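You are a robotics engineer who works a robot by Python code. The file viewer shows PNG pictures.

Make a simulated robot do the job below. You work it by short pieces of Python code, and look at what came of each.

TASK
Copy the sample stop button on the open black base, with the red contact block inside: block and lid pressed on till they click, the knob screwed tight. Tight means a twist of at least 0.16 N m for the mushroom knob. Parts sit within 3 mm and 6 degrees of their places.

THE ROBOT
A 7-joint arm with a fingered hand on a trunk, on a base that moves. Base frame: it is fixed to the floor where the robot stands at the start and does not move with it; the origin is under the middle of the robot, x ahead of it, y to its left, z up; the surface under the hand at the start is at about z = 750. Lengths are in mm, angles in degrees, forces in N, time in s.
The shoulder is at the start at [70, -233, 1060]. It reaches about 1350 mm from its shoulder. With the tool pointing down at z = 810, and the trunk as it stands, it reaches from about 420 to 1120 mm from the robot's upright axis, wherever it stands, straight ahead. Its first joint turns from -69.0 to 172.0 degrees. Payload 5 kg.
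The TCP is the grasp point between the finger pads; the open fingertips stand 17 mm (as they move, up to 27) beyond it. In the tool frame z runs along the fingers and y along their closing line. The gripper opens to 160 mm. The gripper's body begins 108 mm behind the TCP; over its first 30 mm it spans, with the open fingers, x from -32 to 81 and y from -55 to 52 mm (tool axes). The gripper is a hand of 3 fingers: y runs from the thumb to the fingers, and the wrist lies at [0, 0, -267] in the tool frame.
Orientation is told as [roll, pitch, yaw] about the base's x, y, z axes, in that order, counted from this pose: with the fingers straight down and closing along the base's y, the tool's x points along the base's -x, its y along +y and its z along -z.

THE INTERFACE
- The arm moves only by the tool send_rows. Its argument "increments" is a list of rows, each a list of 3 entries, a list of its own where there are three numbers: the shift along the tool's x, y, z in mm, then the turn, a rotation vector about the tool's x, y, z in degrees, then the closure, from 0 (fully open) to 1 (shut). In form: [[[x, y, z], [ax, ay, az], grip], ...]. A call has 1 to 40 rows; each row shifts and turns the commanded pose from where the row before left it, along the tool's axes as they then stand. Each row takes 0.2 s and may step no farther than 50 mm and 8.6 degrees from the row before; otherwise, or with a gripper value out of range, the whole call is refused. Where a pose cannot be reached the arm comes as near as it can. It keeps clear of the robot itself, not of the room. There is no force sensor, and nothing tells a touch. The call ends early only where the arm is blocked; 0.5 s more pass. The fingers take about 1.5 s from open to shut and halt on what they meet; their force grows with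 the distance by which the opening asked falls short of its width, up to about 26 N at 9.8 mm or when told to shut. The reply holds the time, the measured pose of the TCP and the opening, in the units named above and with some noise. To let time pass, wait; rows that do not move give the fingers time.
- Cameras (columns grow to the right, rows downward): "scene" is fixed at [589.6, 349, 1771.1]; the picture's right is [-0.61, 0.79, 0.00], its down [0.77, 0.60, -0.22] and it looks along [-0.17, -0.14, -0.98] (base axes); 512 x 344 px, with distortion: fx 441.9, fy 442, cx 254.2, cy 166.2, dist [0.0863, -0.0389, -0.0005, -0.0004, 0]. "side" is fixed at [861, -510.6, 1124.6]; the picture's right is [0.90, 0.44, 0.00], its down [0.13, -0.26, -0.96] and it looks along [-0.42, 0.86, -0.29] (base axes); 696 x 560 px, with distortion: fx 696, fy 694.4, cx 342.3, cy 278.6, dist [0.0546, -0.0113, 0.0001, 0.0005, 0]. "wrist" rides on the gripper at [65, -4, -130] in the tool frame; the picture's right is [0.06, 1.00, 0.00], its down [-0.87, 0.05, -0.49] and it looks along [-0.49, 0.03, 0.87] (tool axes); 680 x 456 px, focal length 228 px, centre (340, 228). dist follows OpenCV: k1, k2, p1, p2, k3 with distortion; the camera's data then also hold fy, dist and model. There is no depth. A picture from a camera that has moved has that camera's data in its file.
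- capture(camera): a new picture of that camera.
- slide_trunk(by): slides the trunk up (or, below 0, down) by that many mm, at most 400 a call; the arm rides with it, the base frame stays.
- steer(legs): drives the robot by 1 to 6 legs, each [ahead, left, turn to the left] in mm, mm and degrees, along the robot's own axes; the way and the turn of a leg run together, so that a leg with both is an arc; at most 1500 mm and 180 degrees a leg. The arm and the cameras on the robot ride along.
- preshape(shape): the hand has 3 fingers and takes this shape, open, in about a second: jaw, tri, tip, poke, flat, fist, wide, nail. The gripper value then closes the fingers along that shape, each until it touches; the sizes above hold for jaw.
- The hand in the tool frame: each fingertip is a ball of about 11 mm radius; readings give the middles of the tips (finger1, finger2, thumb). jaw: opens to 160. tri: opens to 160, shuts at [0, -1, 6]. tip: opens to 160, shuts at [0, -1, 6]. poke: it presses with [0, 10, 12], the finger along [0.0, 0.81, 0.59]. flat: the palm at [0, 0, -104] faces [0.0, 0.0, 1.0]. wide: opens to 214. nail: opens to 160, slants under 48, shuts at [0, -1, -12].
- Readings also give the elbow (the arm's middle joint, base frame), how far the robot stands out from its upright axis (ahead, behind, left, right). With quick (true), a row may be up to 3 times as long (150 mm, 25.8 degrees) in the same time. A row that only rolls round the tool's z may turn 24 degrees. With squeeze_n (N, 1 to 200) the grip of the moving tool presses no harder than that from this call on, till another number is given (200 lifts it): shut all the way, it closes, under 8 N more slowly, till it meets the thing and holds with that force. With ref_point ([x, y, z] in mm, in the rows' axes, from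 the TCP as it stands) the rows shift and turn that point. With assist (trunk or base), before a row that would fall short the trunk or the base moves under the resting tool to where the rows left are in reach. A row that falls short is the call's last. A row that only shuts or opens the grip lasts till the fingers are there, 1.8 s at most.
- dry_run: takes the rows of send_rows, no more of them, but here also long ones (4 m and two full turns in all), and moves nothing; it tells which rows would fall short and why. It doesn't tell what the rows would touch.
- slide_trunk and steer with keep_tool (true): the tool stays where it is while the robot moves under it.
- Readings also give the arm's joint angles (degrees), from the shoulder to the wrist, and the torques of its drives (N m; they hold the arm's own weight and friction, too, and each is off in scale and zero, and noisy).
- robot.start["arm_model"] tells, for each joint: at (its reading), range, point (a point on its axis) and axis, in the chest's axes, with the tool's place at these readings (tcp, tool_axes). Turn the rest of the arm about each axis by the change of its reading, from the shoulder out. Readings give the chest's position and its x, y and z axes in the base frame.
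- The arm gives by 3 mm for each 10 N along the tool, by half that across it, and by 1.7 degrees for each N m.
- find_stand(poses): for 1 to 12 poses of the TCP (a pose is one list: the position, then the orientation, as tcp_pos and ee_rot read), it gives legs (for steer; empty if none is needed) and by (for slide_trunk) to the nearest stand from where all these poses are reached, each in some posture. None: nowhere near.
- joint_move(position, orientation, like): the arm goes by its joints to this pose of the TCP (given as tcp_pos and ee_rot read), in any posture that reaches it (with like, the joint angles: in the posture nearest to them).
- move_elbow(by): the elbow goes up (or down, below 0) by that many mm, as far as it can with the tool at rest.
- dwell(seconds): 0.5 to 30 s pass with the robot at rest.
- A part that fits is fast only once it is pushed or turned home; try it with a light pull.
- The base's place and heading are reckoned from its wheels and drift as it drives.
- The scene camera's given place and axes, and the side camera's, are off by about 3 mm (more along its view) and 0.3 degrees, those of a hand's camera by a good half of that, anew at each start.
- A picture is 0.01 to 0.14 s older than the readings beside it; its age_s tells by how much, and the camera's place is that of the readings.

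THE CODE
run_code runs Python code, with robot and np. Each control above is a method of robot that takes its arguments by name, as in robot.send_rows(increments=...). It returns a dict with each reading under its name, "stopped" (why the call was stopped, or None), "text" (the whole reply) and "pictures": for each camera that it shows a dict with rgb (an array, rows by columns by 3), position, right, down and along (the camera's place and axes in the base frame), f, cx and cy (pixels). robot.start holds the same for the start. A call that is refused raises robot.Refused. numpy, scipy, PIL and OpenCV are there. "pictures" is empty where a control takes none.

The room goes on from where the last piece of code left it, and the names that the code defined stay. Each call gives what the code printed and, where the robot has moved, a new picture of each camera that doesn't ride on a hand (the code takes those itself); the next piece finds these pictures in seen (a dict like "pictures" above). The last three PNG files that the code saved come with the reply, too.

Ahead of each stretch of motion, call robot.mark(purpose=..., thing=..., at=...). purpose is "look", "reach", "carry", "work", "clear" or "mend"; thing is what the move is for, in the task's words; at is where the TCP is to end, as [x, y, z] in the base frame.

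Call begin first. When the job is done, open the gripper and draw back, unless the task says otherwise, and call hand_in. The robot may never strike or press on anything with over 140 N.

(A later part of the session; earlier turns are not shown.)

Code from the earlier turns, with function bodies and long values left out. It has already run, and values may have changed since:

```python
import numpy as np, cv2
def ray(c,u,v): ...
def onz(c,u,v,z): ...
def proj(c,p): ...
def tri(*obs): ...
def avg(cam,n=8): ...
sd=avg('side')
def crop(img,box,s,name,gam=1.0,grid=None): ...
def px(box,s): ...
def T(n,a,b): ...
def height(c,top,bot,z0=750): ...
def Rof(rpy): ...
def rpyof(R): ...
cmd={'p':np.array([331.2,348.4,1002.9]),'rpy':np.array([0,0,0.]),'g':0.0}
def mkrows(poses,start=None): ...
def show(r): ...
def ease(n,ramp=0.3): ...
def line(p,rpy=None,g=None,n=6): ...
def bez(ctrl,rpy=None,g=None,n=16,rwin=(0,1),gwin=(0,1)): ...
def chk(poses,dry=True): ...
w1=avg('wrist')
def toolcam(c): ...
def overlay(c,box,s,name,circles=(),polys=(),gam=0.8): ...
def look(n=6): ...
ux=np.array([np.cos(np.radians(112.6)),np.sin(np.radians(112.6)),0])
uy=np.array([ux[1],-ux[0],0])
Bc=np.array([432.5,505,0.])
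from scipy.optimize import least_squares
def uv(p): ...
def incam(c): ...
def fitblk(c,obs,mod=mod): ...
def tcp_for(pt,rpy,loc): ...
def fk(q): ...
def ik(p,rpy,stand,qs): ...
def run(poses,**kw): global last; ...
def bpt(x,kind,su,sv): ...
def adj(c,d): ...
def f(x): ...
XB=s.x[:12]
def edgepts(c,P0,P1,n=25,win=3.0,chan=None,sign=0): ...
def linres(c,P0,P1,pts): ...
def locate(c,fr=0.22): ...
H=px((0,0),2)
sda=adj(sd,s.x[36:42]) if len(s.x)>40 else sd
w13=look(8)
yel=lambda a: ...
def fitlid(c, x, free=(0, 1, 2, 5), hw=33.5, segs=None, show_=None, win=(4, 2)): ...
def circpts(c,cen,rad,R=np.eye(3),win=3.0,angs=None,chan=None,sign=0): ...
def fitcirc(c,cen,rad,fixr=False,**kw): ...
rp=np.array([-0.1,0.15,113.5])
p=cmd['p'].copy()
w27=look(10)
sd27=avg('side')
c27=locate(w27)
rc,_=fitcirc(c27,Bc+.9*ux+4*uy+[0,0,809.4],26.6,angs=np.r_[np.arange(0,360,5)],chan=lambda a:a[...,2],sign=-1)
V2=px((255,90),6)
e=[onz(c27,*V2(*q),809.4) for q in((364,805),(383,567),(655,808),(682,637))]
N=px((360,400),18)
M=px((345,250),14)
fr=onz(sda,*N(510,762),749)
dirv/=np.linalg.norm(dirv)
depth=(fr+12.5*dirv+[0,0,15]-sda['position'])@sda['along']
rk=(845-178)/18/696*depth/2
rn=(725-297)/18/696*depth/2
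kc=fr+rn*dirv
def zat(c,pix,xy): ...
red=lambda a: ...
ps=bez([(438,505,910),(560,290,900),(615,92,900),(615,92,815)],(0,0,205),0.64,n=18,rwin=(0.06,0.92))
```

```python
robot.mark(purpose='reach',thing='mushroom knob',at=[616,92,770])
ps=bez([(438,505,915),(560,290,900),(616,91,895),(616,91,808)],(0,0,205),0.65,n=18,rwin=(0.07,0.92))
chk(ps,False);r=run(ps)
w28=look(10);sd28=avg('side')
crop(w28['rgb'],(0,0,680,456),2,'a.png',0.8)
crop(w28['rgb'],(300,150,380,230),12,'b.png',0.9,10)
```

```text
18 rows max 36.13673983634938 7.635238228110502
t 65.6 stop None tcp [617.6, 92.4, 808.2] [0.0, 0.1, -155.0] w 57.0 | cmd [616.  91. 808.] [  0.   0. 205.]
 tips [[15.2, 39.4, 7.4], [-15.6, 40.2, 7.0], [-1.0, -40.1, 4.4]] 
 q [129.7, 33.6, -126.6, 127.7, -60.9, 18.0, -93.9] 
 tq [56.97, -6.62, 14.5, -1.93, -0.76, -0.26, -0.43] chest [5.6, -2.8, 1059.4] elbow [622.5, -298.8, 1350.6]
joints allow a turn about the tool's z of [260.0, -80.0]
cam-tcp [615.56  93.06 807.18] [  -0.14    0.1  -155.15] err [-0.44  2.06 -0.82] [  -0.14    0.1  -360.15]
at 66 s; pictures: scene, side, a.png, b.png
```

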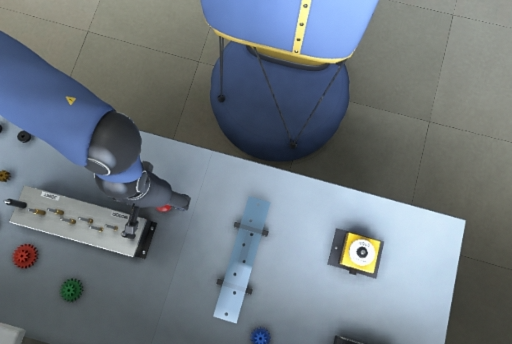

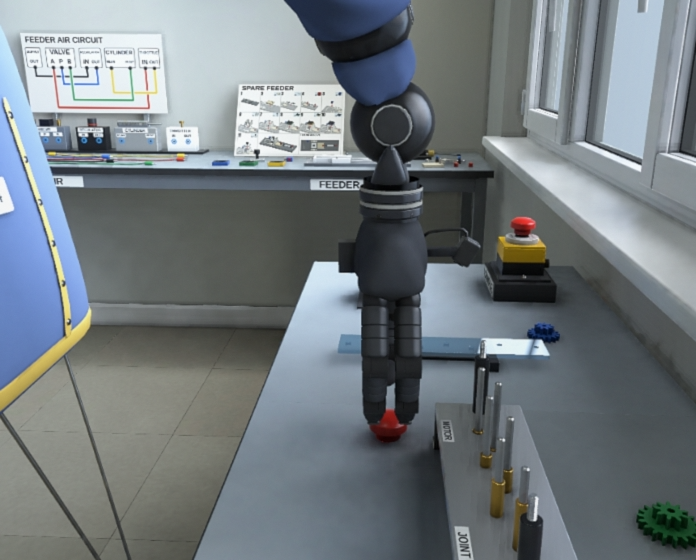

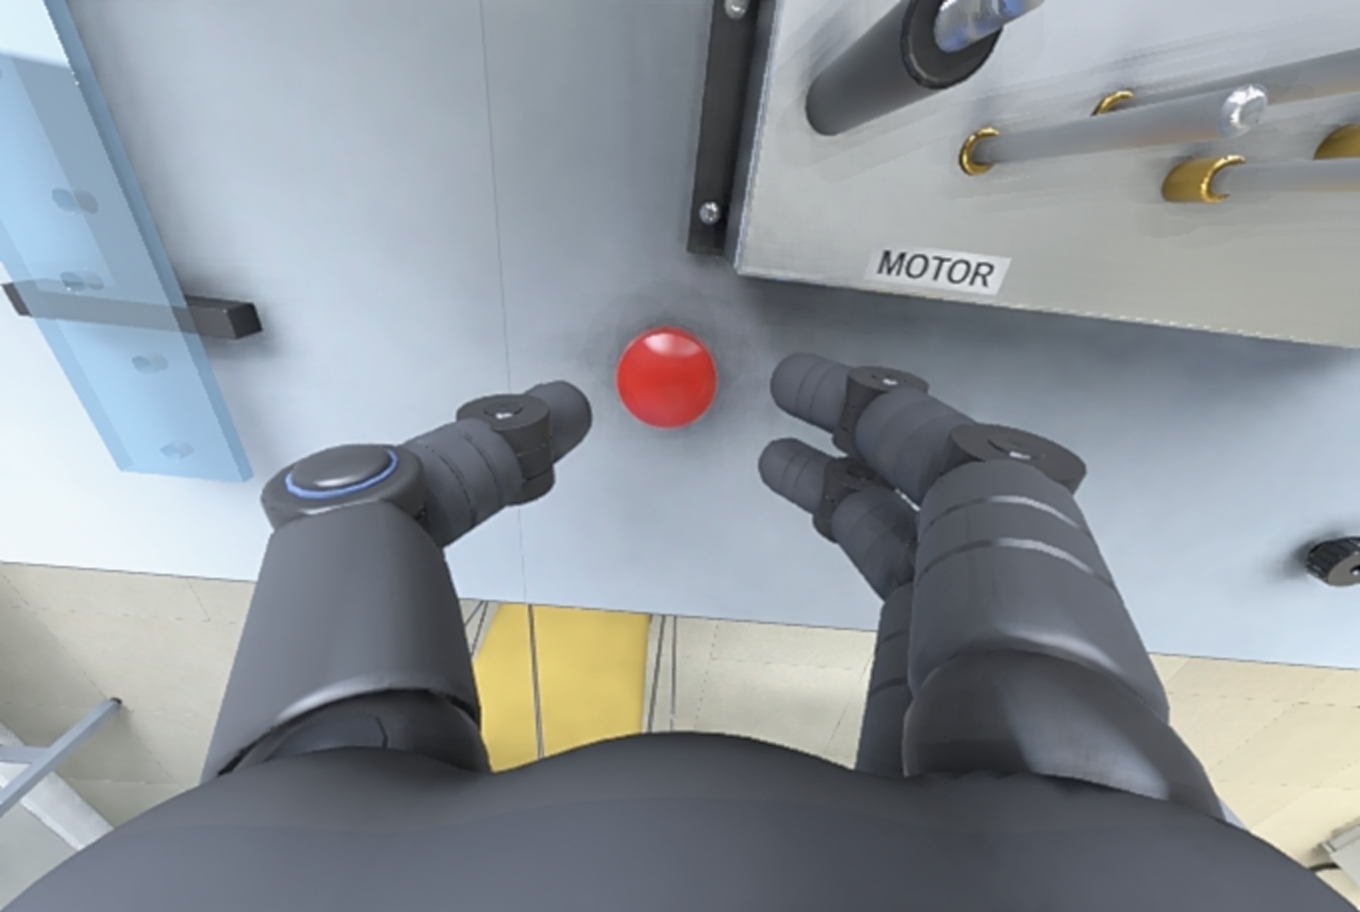

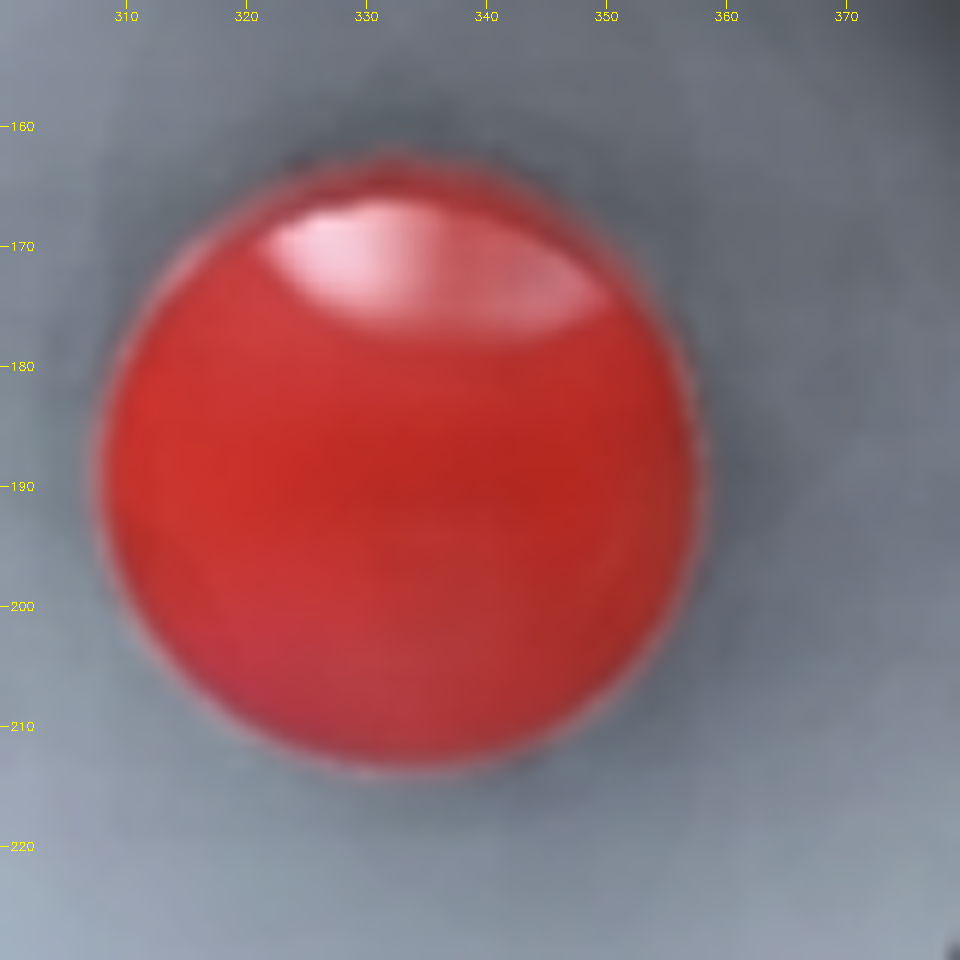

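```python
ct=incam(w28);pt,Rt=toolcam(w28)
c0=onz(ct,*px((300,150),12)(402,485),38.4)
kc,kr=fitcirc(ct,c0,19.4,angs=np.arange(95,266,5),chan=red,sign=-1)
kc2,_=fitcirc(ct,kc+[0,0,9],kr,angs=np.arange(-70,71,5),chan=red,sign=-1)
print(pt+Rt@kc)
t=cmd['p']+Rt@np.array([kc[0],kc[1],0]);t[2]=770.2;print(t)
robot.mark(purpose='reach',thing='mushroom knob',at=t.tolist())
ps=bez([t+[0,0,22],t],(0.05,-0.05,205),0.67,n=6)
r=run(ps);rp=cmd['rpy'].copy()
w29=look(10)
ct=incam(w29);kc,_=fitcirc(ct,[0,0,1],kr,fixr=True,angs=np.arange(95,266,5),chan=red,sign=-1)
crop(w29['rgb'],(270,160,410,270),8,'b.png',0.9,10)
```

```text
circle [ 2.8  -5.81 38.4 ] r 19.38 rms 0.06 35
circle [ 3.3  -5.84 47.4 ] r 18.85 rms 0.16 29
[615.68  99.62 768.8 ]
[616.1   97.45 770.2 ]
t 67.4 stop None tcp [616.6, 96.5, 768.8] [0.0, 0.1, -155.0] w 52.7 | cmd [616.1   97.45 770.2 ] [  0.05  -0.05 205.  ]
 tips [[14.7, 37.2, 7.2], [-15.1, 38.6, 7.1], [0.1, -39.0, 5.5]] 
 q [123.8, 34.0, -124.2, 127.2, -62.8, 13.6, -93.8] 
 tq [60.45, -5.79, 15.66, -0.72, -0.73, -0.37, -0.47] chest [4.3, -2.1, 1059.9] elbow [647.5, -289.5, 1313.3]
joints allow a turn about the tool's z of [270.0, -80.0]
cam-tcp [616.17  98.21 770.27] [  -0.      0.12 -155.07] err [0.07 0.76 0.07] [  -0.05    0.17 -360.07]
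circle [ 1.14 -0.78  0.43] r 19.38 rms 0.06 35
at 67 s; pictures: scene, side, b.png
```

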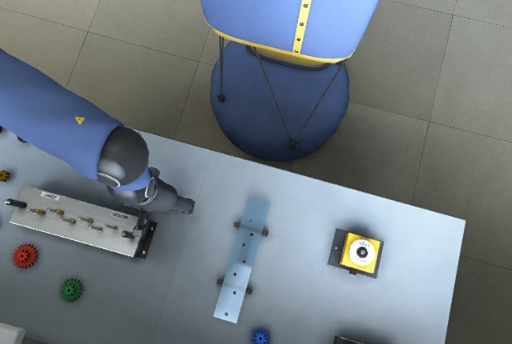

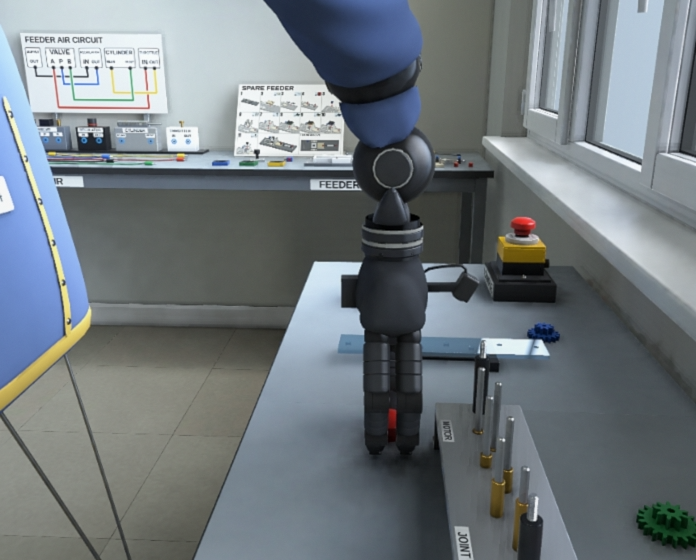

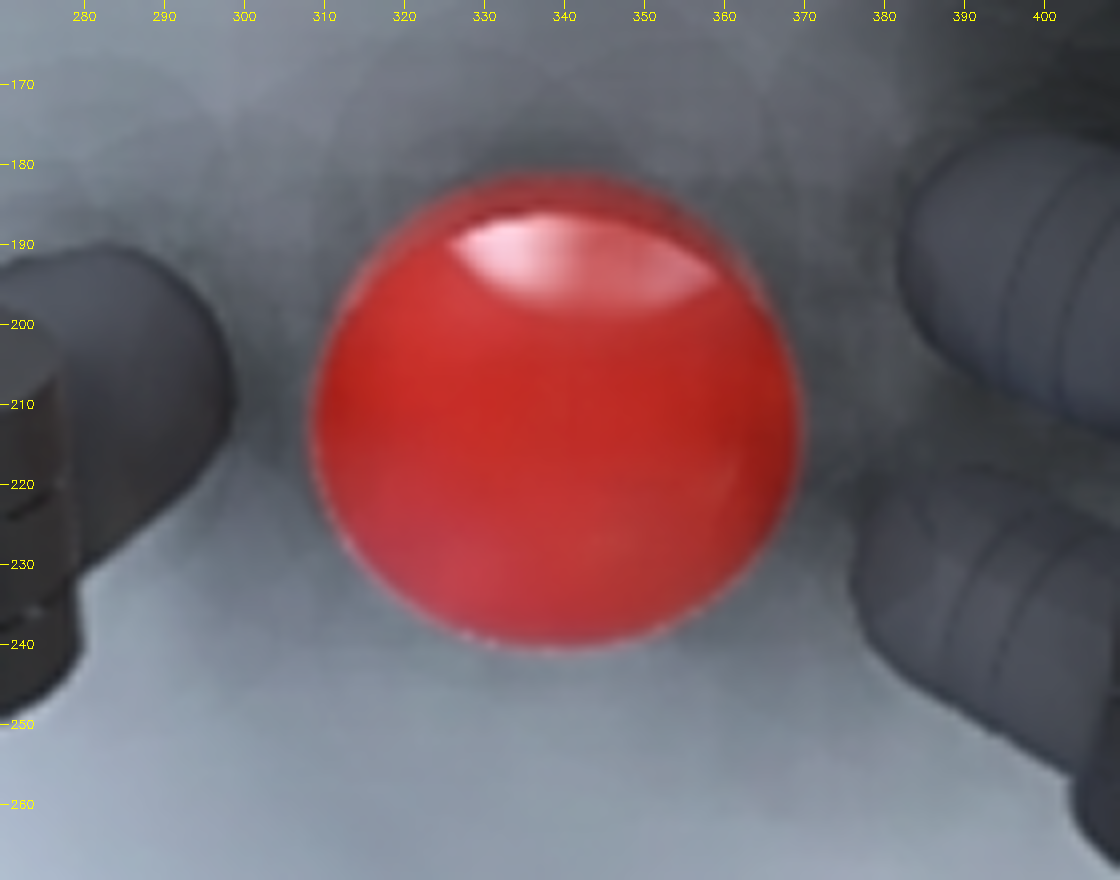

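```python
pt,Rt=toolcam(w29)
t=cmd['p']+Rt@np.array([1.1,-1.0,0])+[0,0,0.4]
robot.mark(purpose='reach',thing='mushroom knob',at=t.tolist())
r=run([(t,rp,0.69),(t,rp,1.0),(t,rp,1.0),(t,rp,1.0)],squeeze_n=11)
w30=look(10)
KA=np.r_[np.arange(145,245,5)]
ct=incam(w30);kc,_=fitcirc(ct,[0,0,1],kr,angs=np.r_[np.arange(150,240,5),np.arange(80,105,5)],fixr=True,chan=red,sign=-1)
crop(w30['rgb'],(270,160,410,270),8,'b.png',0.9,10)
```

```text
t 69.3 stop None tcp [617.7, 99.4, 769.8] [0.0, 0.1, -155.0] w 30.0 | cmd [616.68  98.82 770.6 ] [  0.05  -0.05 205.  ]
 tips [[14.2, 25.4, 5.7], [-15.1, 27.3, 7.1], [0.0, -26.1, 4.6]] 
 q [123.8, 33.9, -124.1, 127.0, -62.8, 13.7, -93.9] 
 tq [60.65, -6.64, 15.32, -1.0, -0.9, -0.3, -0.44] chest [4.4, -2.2, 1059.9] elbow [650.9, -290.8, 1310.4]
joints allow a turn about the tool's z of [260.0, -80.0]
cam-tcp [617.41  98.82 770.51] [  -0.08    0.07 -155.06] err [ 0.73 -0.   -0.09] [  -0.13    0.12 -360.06]
circle [-0.12  1.6   0.79] r 19.38 rms 0.06 23
at 69 s; pictures: scene, side, b.png
```

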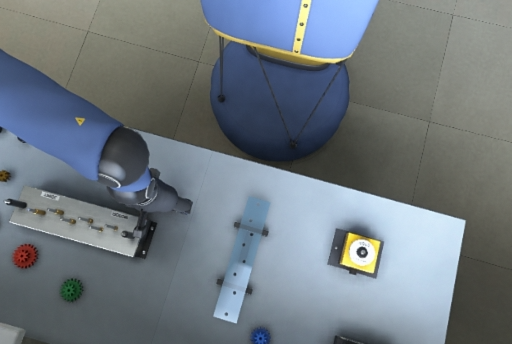

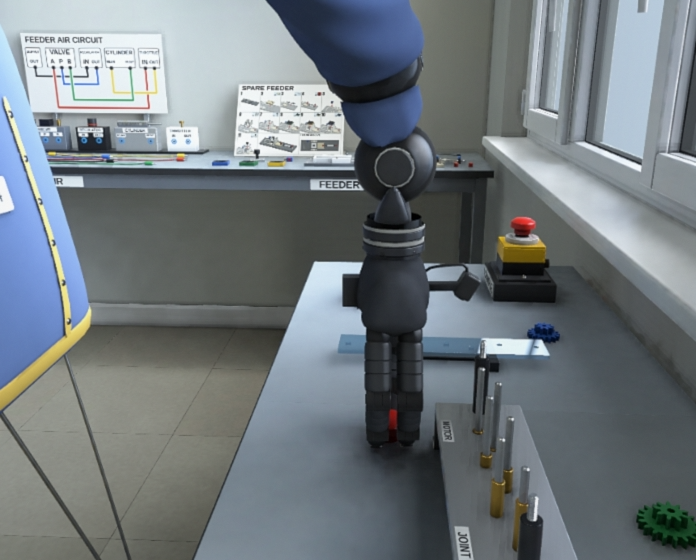

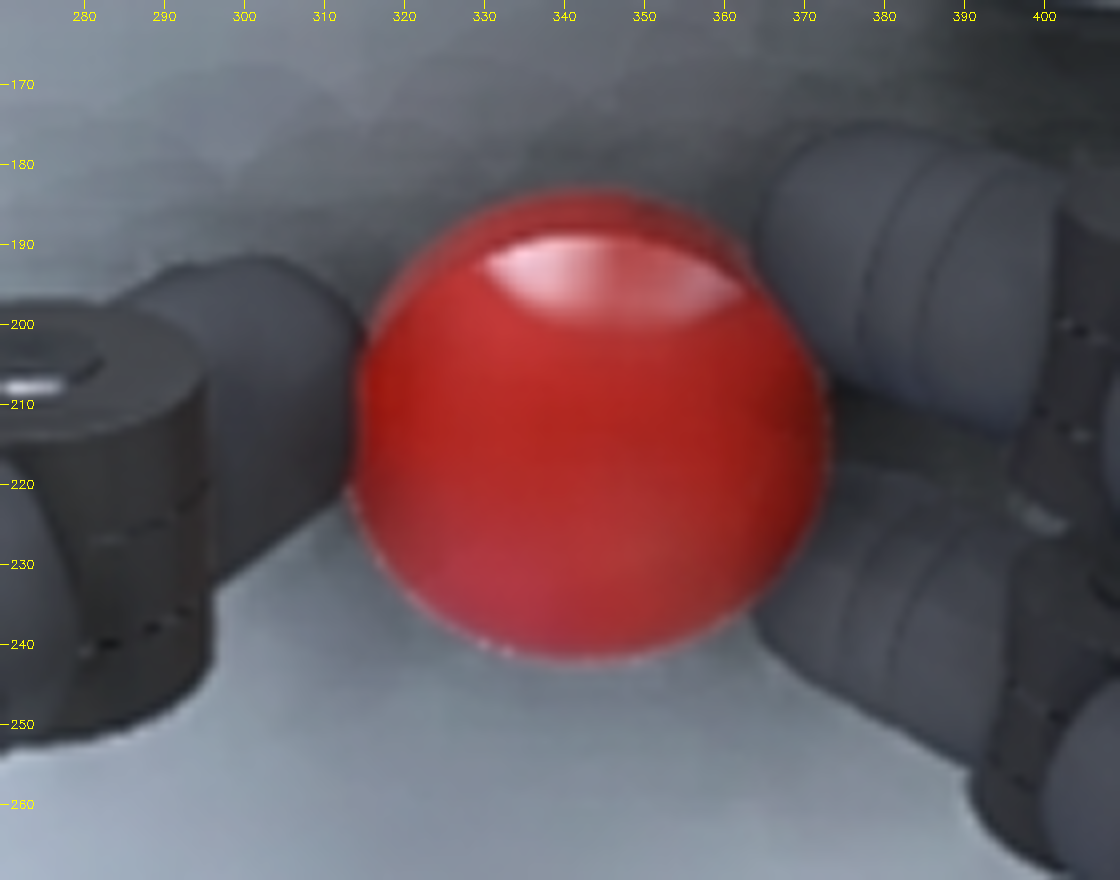

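```python
t=Bc-1.4*ux+3.0*uy+[0,0,851.5]
robot.mark(purpose='carry',thing='mushroom knob',at=[t[0],t[1],840])
ps=bez([(612,100,890),(520,300,895),t+[0,0,65],t],(0,0,292),n=18,rwin=(0.16,0.93))
chk(ps,False);print(np.array([np.r_[p[0],p[1][2]] for p in ps]).round(0).tolist())
r=run(ps)
w31=look(10);sd31=avg('side')
def locate2(c,fr=0.22):
    NL,NR,FL,FR=[bpt(XB,'plate',a,b) for a,b in((1,-1),(1,1),(-1,-1),(-1,1))]
    segs=[(NL+.05*(NR-NL),NL+.95*(NR-NL)),(NL+.02*(FL-NL),NL+fr*(FL-NL)),(NR+.02*(FR-NR),NR+fr*(FR-NR))]
    d=np.zeros(4)
    mk=lambda d:adj(c,np.r_[d[:3],0,0,d[3]])
    for win in(6,2.5):
        E_=[edgepts(mk(d),a,b,win=win) for a,b in segs]
        s=least_squares(lambda d:np.concatenate([linres(mk(d),a,b,e) for (a,b),e in zip(segs,E_)]),d,loss='soft_l1',f_scale=.3);d=s.x
    ca=mk(d);pt,Rt=toolcam(ca);print('located tcp uv',uv(pt),rpyof(Rt),'rms',np.sqrt(np.mean(s.fun**2)).round(2),'cmd uv',uv(cmd['p']));return ca
crop(w31['rgb'],(255,90,425,270),6,'a.png',1.0,10)
crop(sd31['rgb'],(345,215,425,295),13,'b.png',0.7,10)
c31=locate2(w31)
KA=np.r_[np.arange(150,240,5),np.arange(80,105,5)]
kc,_=fitcirc(incam(w31),kc,kr,angs=KA,fixr=True,chan=red,sign=-1)
pt,Rt=toolcam(c31);print('knob bottom',uv(pt+Rt@(kc+[0,0,19.8])))
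```

```text
18 rows max 36.24358362524324 8.014007436981824
[[616.0, 99.0, 776.0, 205.0], [615.0, 101.0, 791.0, 205.0], [610.0, 111.0, 812.0, 205.0], [600.0, 130.0, 834.0, 205.0], [587.0, 157.0, 852.0, 211.0], [573.0, 188.0, 865.0, 219.0], [559.0, 220.0, 874.0, 227.0], [544.0, 252.0, 881.0, 235.0], [530.0, 285.0, 887.0, 243.0], [515.0, 318.0, 890.0, 251.0], [501.0, 351.0, 892.0, 259.0], [487.0, 385.0, 893.0, 267.0], [472.0, 418.0, 892.0, 275.0], [459.0, 450.0, 888.0, 283.0], [447.0, 478.0, 881.0, 290.0], [439.0, 497.0, 870.0, 292.0], [436.0, 504.0, 857.0, 292.0], [436.0, 505.0, 852.0, 292.0]]
t 73.3 stop None tcp [435.1, 506.3, 852.3] [0.0, 0.1, -68.2] w 30.0 | cmd [435.81 504.86 851.5 ] [  0.   0. 292.]
 tips [[14.2, 25.4, 5.7], [-14.5, 27.7, 6.5], [0.0, -26.1, 4.6]] 
 q [128.4, -9.8, -113.7, 98.1, -53.9, 32.9, -158.2] 
 tq [62.21, 13.3, 14.16, -4.84, -0.72, -0.31, -0.44] chest [4.0, 0.9, 1061.1] elbow [508.0, 104.8, 1391.8]
joints allow a turn about the tool's z of [340.0, -20.0]
cam-tcp [435.97 505.67 851.29] [  0.13   0.11 -68.15] err [ 0.16  0.81 -0.21] [   0.13    0.11 -360.15]
located tcp uv [ -2.16   4.32 849.37] [  0.13   0.11 -68.3 ] rms 0.18 cmd uv [ -1.4   3.  851.5]
circle [-0.63  2.14  1.67] r 19.38 rms 0.12 23
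knob bottom [ -2.79   6.5  827.9 ]
at 73 s; pictures: scene, side, a.png, b.png
```

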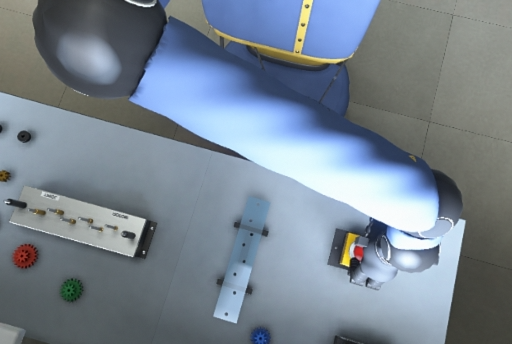

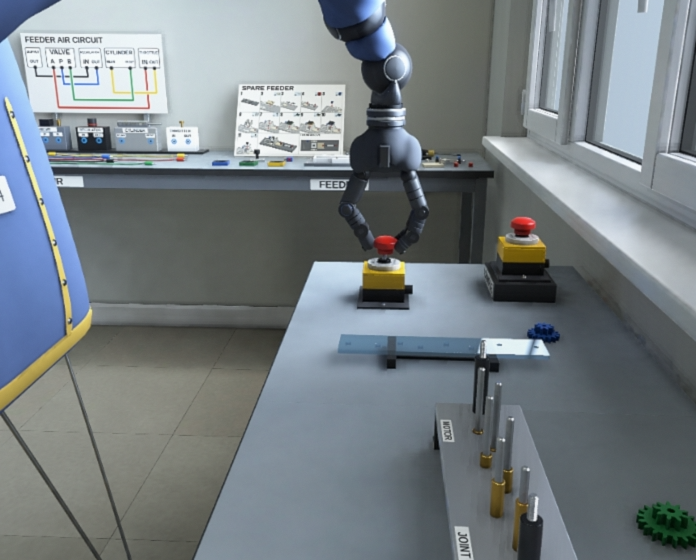

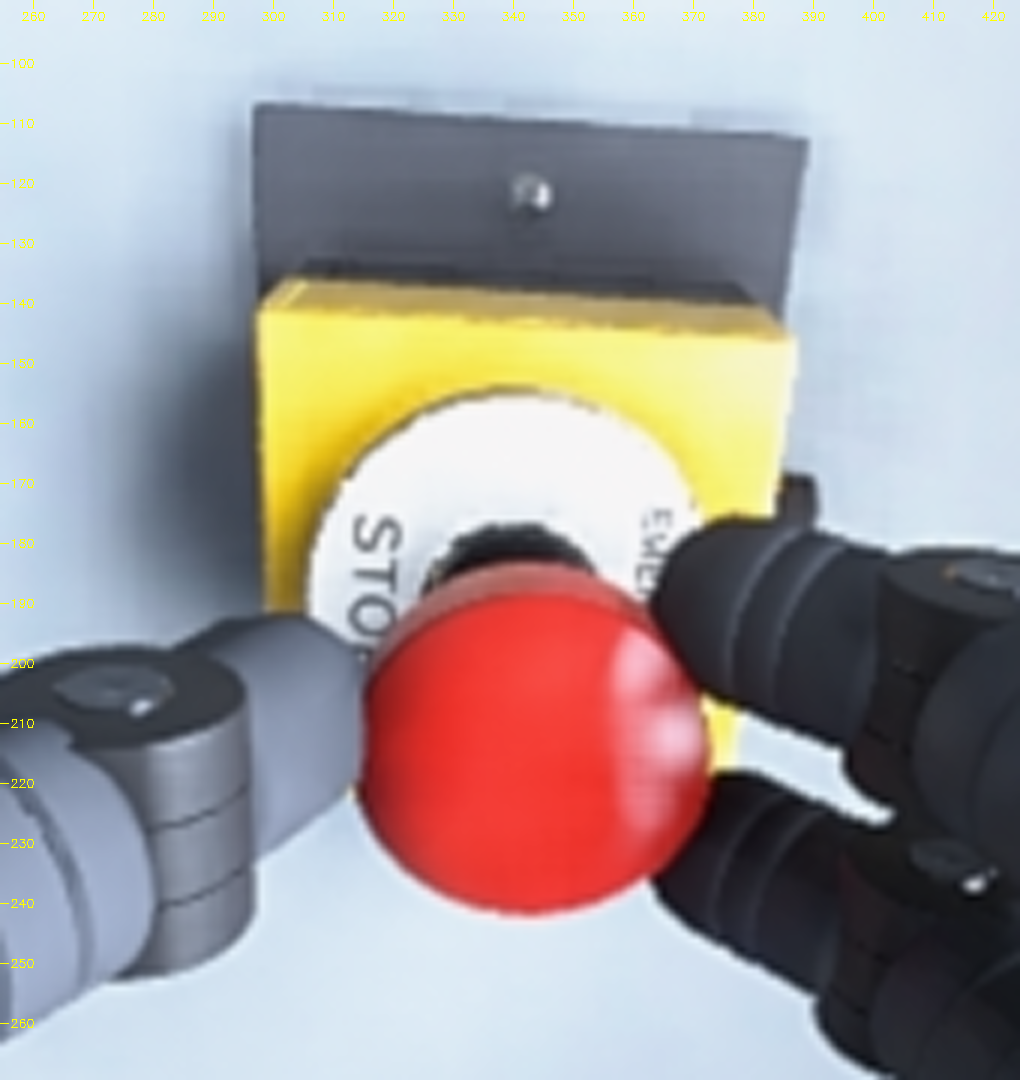

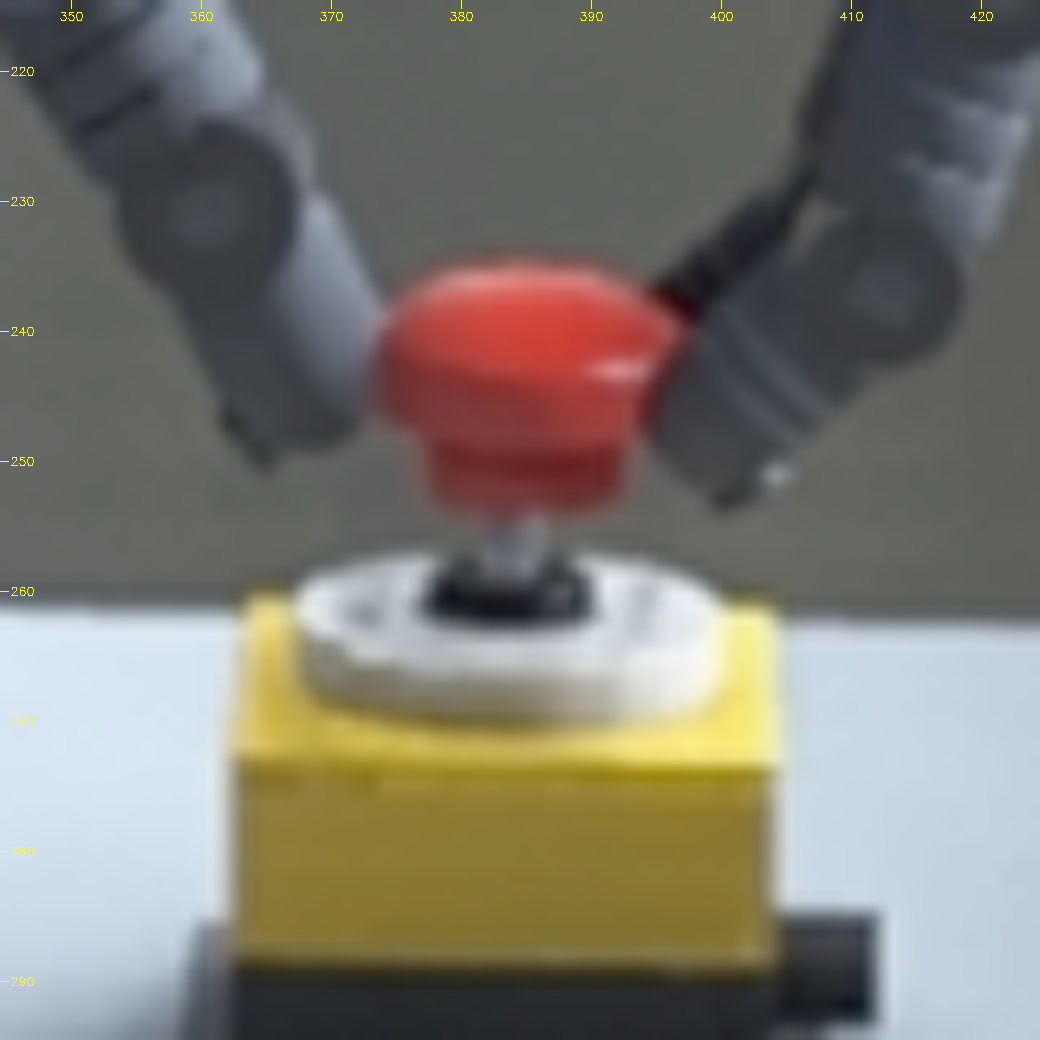

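```python
rc,_=fitcirc(c31,Bc+.9*ux+4*uy+[0,0,809.4],26.8,angs=np.arange(35,205,5),chan=lambda a:a[...,2],sign=-1);print(uv(rc))
p=cmd['p']+3.2*ux-2.1*uy;rp=np.array([-0.1,-0.1,292.])
robot.mark(purpose='carry',thing='mushroom knob',at=(p-[0,0,11]).tolist())
r=run([(cmd['p']+0.6*(p-cmd['p'])-[0,0,.5],rp,1)]+[(p-[0,0,z],rp,1) for z in(1.5,3,5,7,9,11)])
w32=look(10);sd32=avg('side')
crop(w32['rgb'],(255,90,425,270),6,'a.png',1.0,10)
crop(sd32['rgb'],(345,215,425,295),13,'b.png',0.7,10)
c32=locate2(w32)
kc,_=fitcirc(incam(w32),kc,kr,angs=KA,fixr=True,chan=red,sign=-1)
pt,Rt=toolcam(c32);print('knob bottom',uv(pt+Rt@(kc+[0,0,19.8])))
```

```text
circle [436.06 507.67 809.4 ] r 26.51 rms 0.48 34
[  1.1    4.31 809.4 ]
t 74.9 stop None tcp [432.4, 508.8, 843.4] [0.1, 0.2, -68.2] w 30.4 | cmd [432.64 507.01 840.5 ] [ -0.1  -0.1 292. ]
 tips [[14.7, 23.6, 6.2], [-14.5, 27.7, 6.5], [0.0, -26.1, 4.6]] 
 q [127.8, -10.3, -113.8, 97.9, -53.6, 32.2, -157.8] 
 tq [54.62, 10.3, 8.51, -3.53, -0.99, -0.27, -0.39] chest [3.5, 0.6, 1061.3] elbow [507.2, 107.7, 1383.0]
joints allow a turn about the tool's z of [340.0, -20.0]
cam-tcp [431.1  509.06 842.78] [  0.24   0.13 -68.24] err [-1.54  2.05  2.28] [   0.34    0.23 -360.24]
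located tcp uv [  2.08   2.53 841.89] [  0.24   0.13 -68.4 ] rms 0.15 cmd uv [  1.8   0.9 840.5]
circle [-0.1   1.83  0.2 ] r 19.38 rms 0.11 23
knob bottom [  1.99   4.45 821.9 ]
at 75 s; pictures: scene, side, a.png, b.png
```

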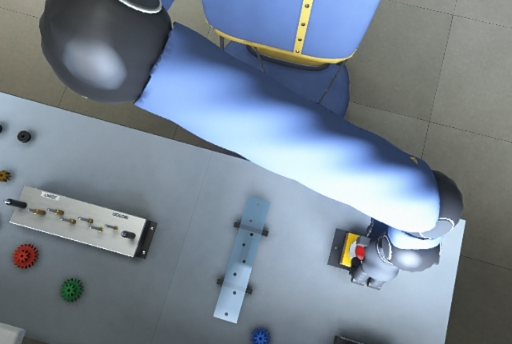

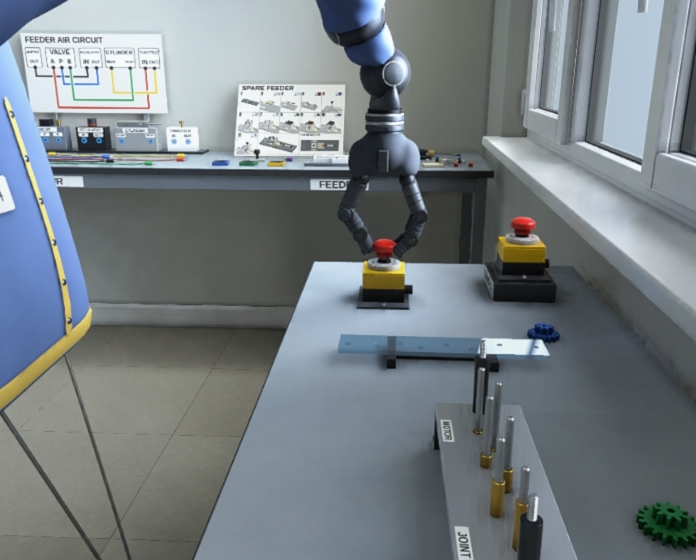

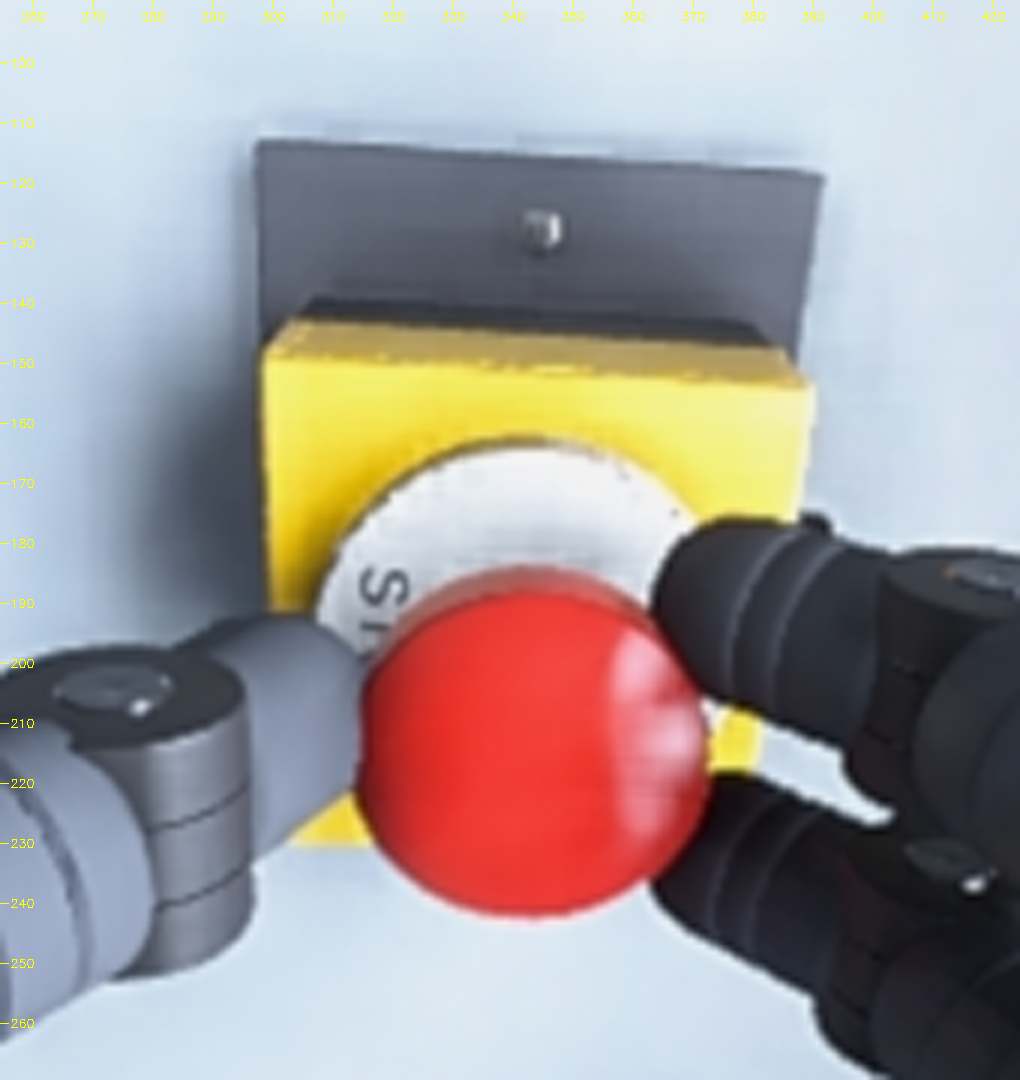

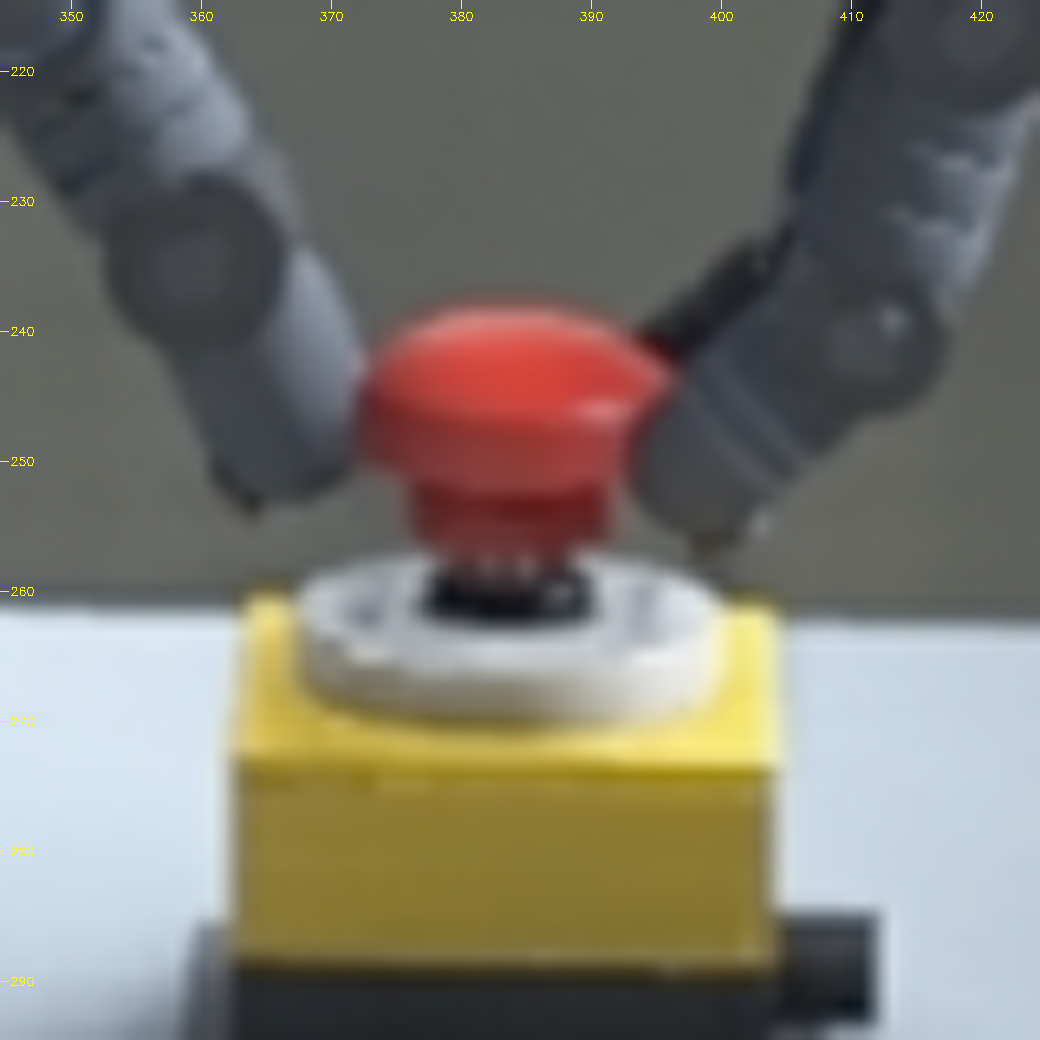

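```python
p=cmd['p']-1.3*ux-0.4*uy;rp=np.array([-0.2,-0.1,292.])
robot.mark(purpose='carry',thing='mushroom knob',at=[p[0],p[1],840])
r=run([(cmd['p']+[0,0,3],rp,1),(p+[0,0,3.5],rp,1),(p+[0,0,2],rp,1),(p+[0,0,.5],rp,1)])
w33=look(10);sd33=avg('side')
crop(w33['rgb'],(255,90,425,270),6,'a.png',1.0,10)
crop(sd33['rgb'],(345,215,425,295),13,'b.png',0.7,10)
c33=locate2(w33)
kc,_=fitcirc(incam(w33),kc,kr,angs=KA,fixr=True,chan=red,sign=-1)
pt,Rt=toolcam(c33);print('knob bottom',uv(pt+Rt@(kc+[0,0,19.8])))
```

```text
t 76.2 stop None tcp [432.5, 508.7, 843.5] [-0.1, 0.1, -68.2] w 30.4 | cmd [432.77 505.65 841.  ] [ -0.2  -0.1 292. ]
 tips [[14.7, 23.6, 6.2], [-14.5, 27.7, 6.5], [0.0, -26.1, 4.6]] 
 q [127.8, -10.3, -113.9, 97.8, -53.7, 32.6, -158.0] 
 tq [56.03, 11.68, 9.0, -3.05, -1.62, 0.19, -0.45] chest [3.1, 1.1, 1059.9] elbow [511.6, 109.3, 1383.5]
joints allow a turn about the tool's z of [340.0, -20.0]
cam-tcp [432.46 508.46 844.79] [ -0.05   0.09 -68.19] err [-0.31  2.81  3.79] [   0.15    0.19 -360.19]
located tcp uv [  1.76   2.74 841.72] [ -0.05   0.09 -68.34] rms 0.18 cmd uv [  0.5   0.5 841. ]
circle [-0.19  1.87  0.47] r 19.38 rms 0.1 23
knob bottom [  1.58   4.59 821.45]
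at 76 s; pictures: scene, side, a.png, b.png
```

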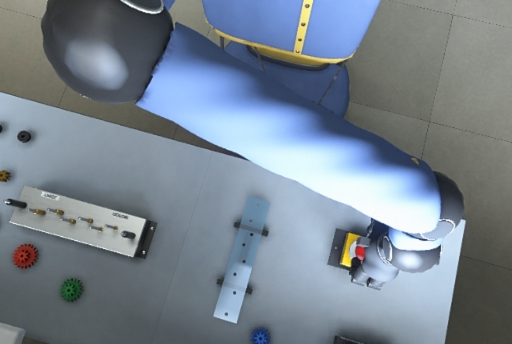

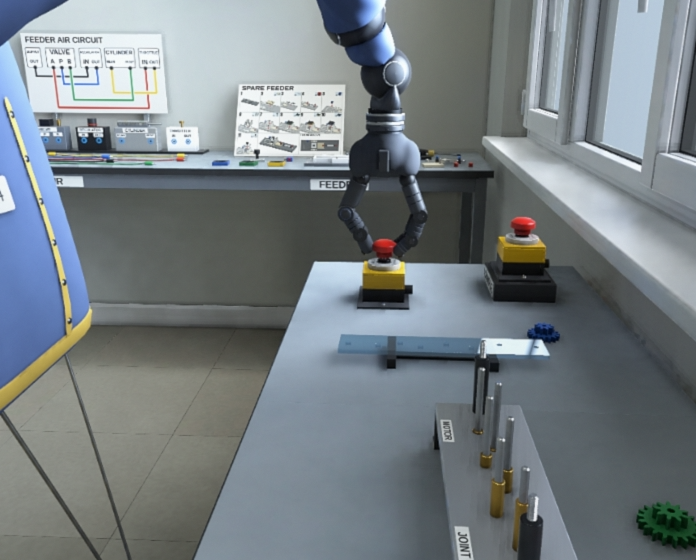

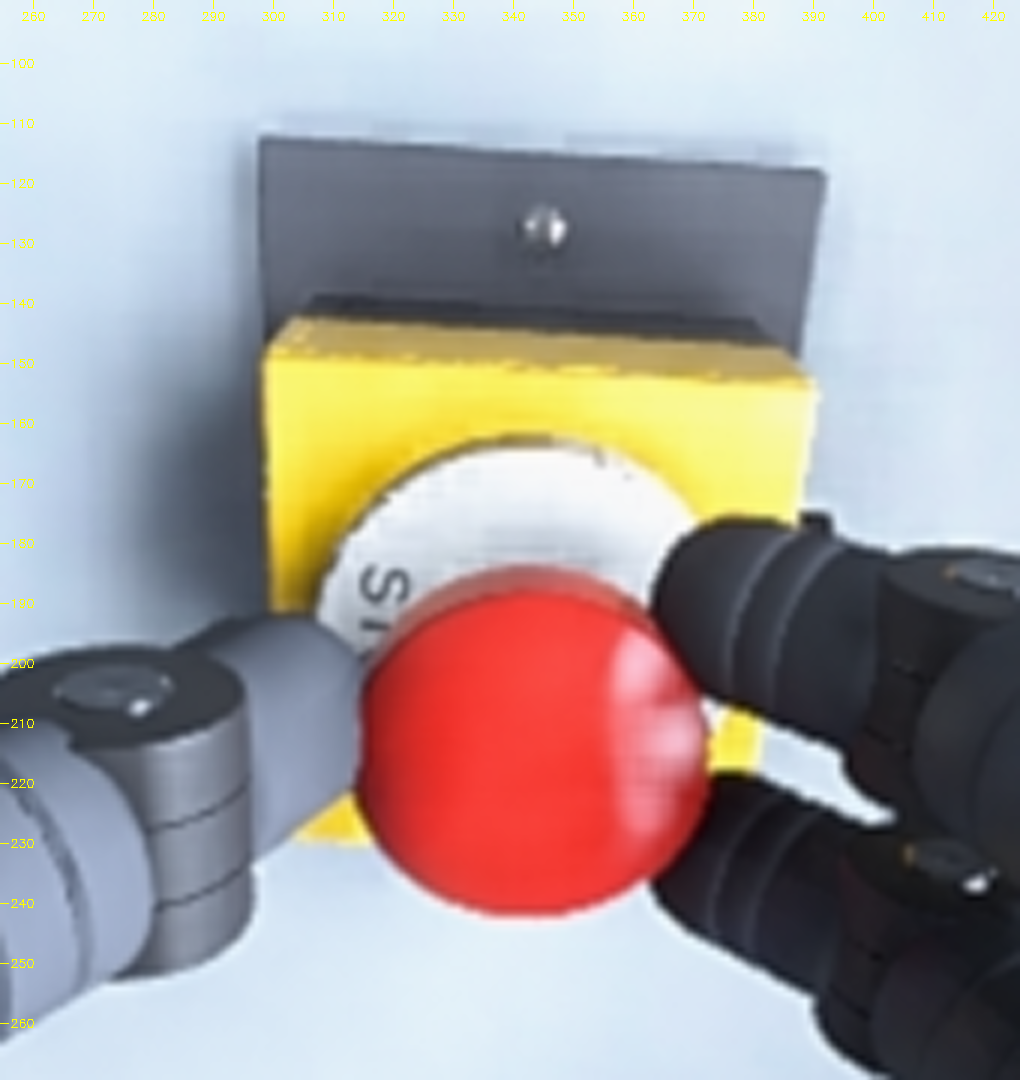

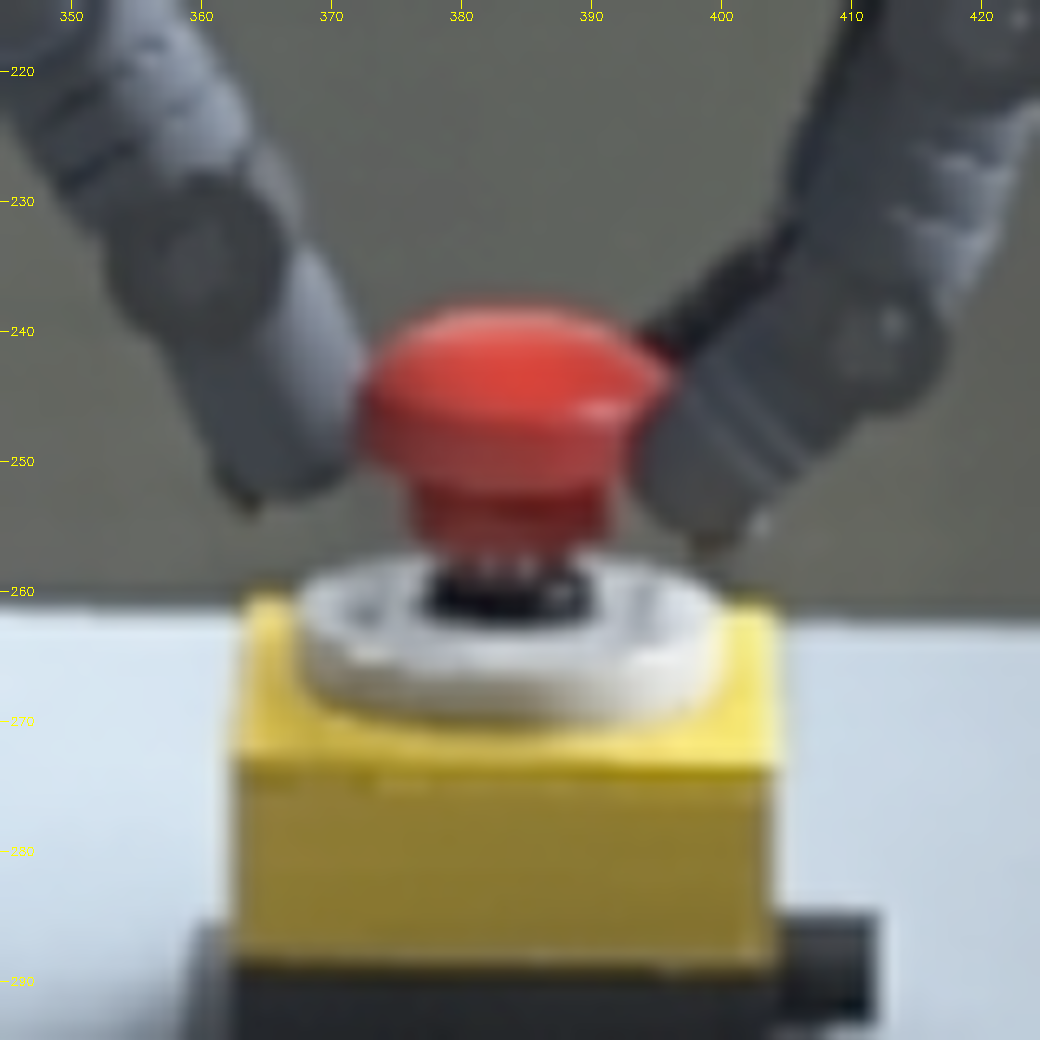

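```python
ref=np.array([-1.3,2.4,0])
p=cmd['p']+1.3*ux+0.5*uy;rp=np.array([-0.1,-0.1,292.])
AXP=p+Rof(rp)@ref;print(uv(AXP))
def turn(y0,y1,z0,z1,n,ramp=.12):
    out=[]
    for s_ in ease(n,ramp):
        rp_=np.array([0,0,y0+(y1-y0)*s_]);q=AXP-Rof(rp_)@ref;q[2]=z0+(z1-z0)*s_;out.append((q,rp_,1.0))
    return out
ps=turn(292,112,841.3,840.0,24)
robot.mark(purpose='work',thing='mushroom knob',at=ps[-1][0].tolist())
chk(ps,False);r=run(ps)
w34=look(10);sd34=avg('side')
crop(w34['rgb'],(255,90,425,270),6,'a.png',1.0,10)
crop(sd34['rgb'],(345,215,425,295),13,'b.png',0.7,10)
c34=locate(w34)
kc,_=fitcirc(incam(w34),kc,kr,angs=KA,fixr=True,chan=red,sign=-1)
pt,Rt=toolcam(c34);print('knob bottom',uv(pt+Rt@(kc+[0,0,19.8])))
```

```text
[  0.47   3.39 841.  ]
24 rows max 1.5231969669087448 8.1984
t 81.3 stop None tcp [438.8, 507.2, 843.2] [-0.2, -0.2, 112.3] w 31.1 | cmd [438.16 506.43 840.  ] [  0.   0. 112.]
 tips [[14.7, 23.6, 6.2], [-14.5, 27.7, 6.5], [0.0, -26.1, 4.6]] 
 q [118.2, -7.3, -103.6, 95.9, -69.6, 25.6, 15.3] 
 tq [59.29, 7.27, 14.67, -2.34, -0.46, -0.37, -0.53] chest [4.4, 0.2, 1058.7] elbow [565.2, 105.7, 1311.5]
joints allow a turn about the tool's z of [160.0, -180.0]
cam-tcp [438.55 507.54 843.25] [ -0.19  -0.23 112.2 ] err [0.39 1.1  3.25] [-0.19 -0.23  0.2 ]
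located tcp uv [  0.17   5.1  840.62] [ -0.19  -0.23 112.19] rms 0.16 cmd uv [ -0.85   5.77 840.  ]
circle [-2.8   1.34  3.53] r 19.38 rms 0.23 23
knob bottom [  3.07   3.86 817.31]
at 81 s; pictures: scene, side, a.png, b.png
```

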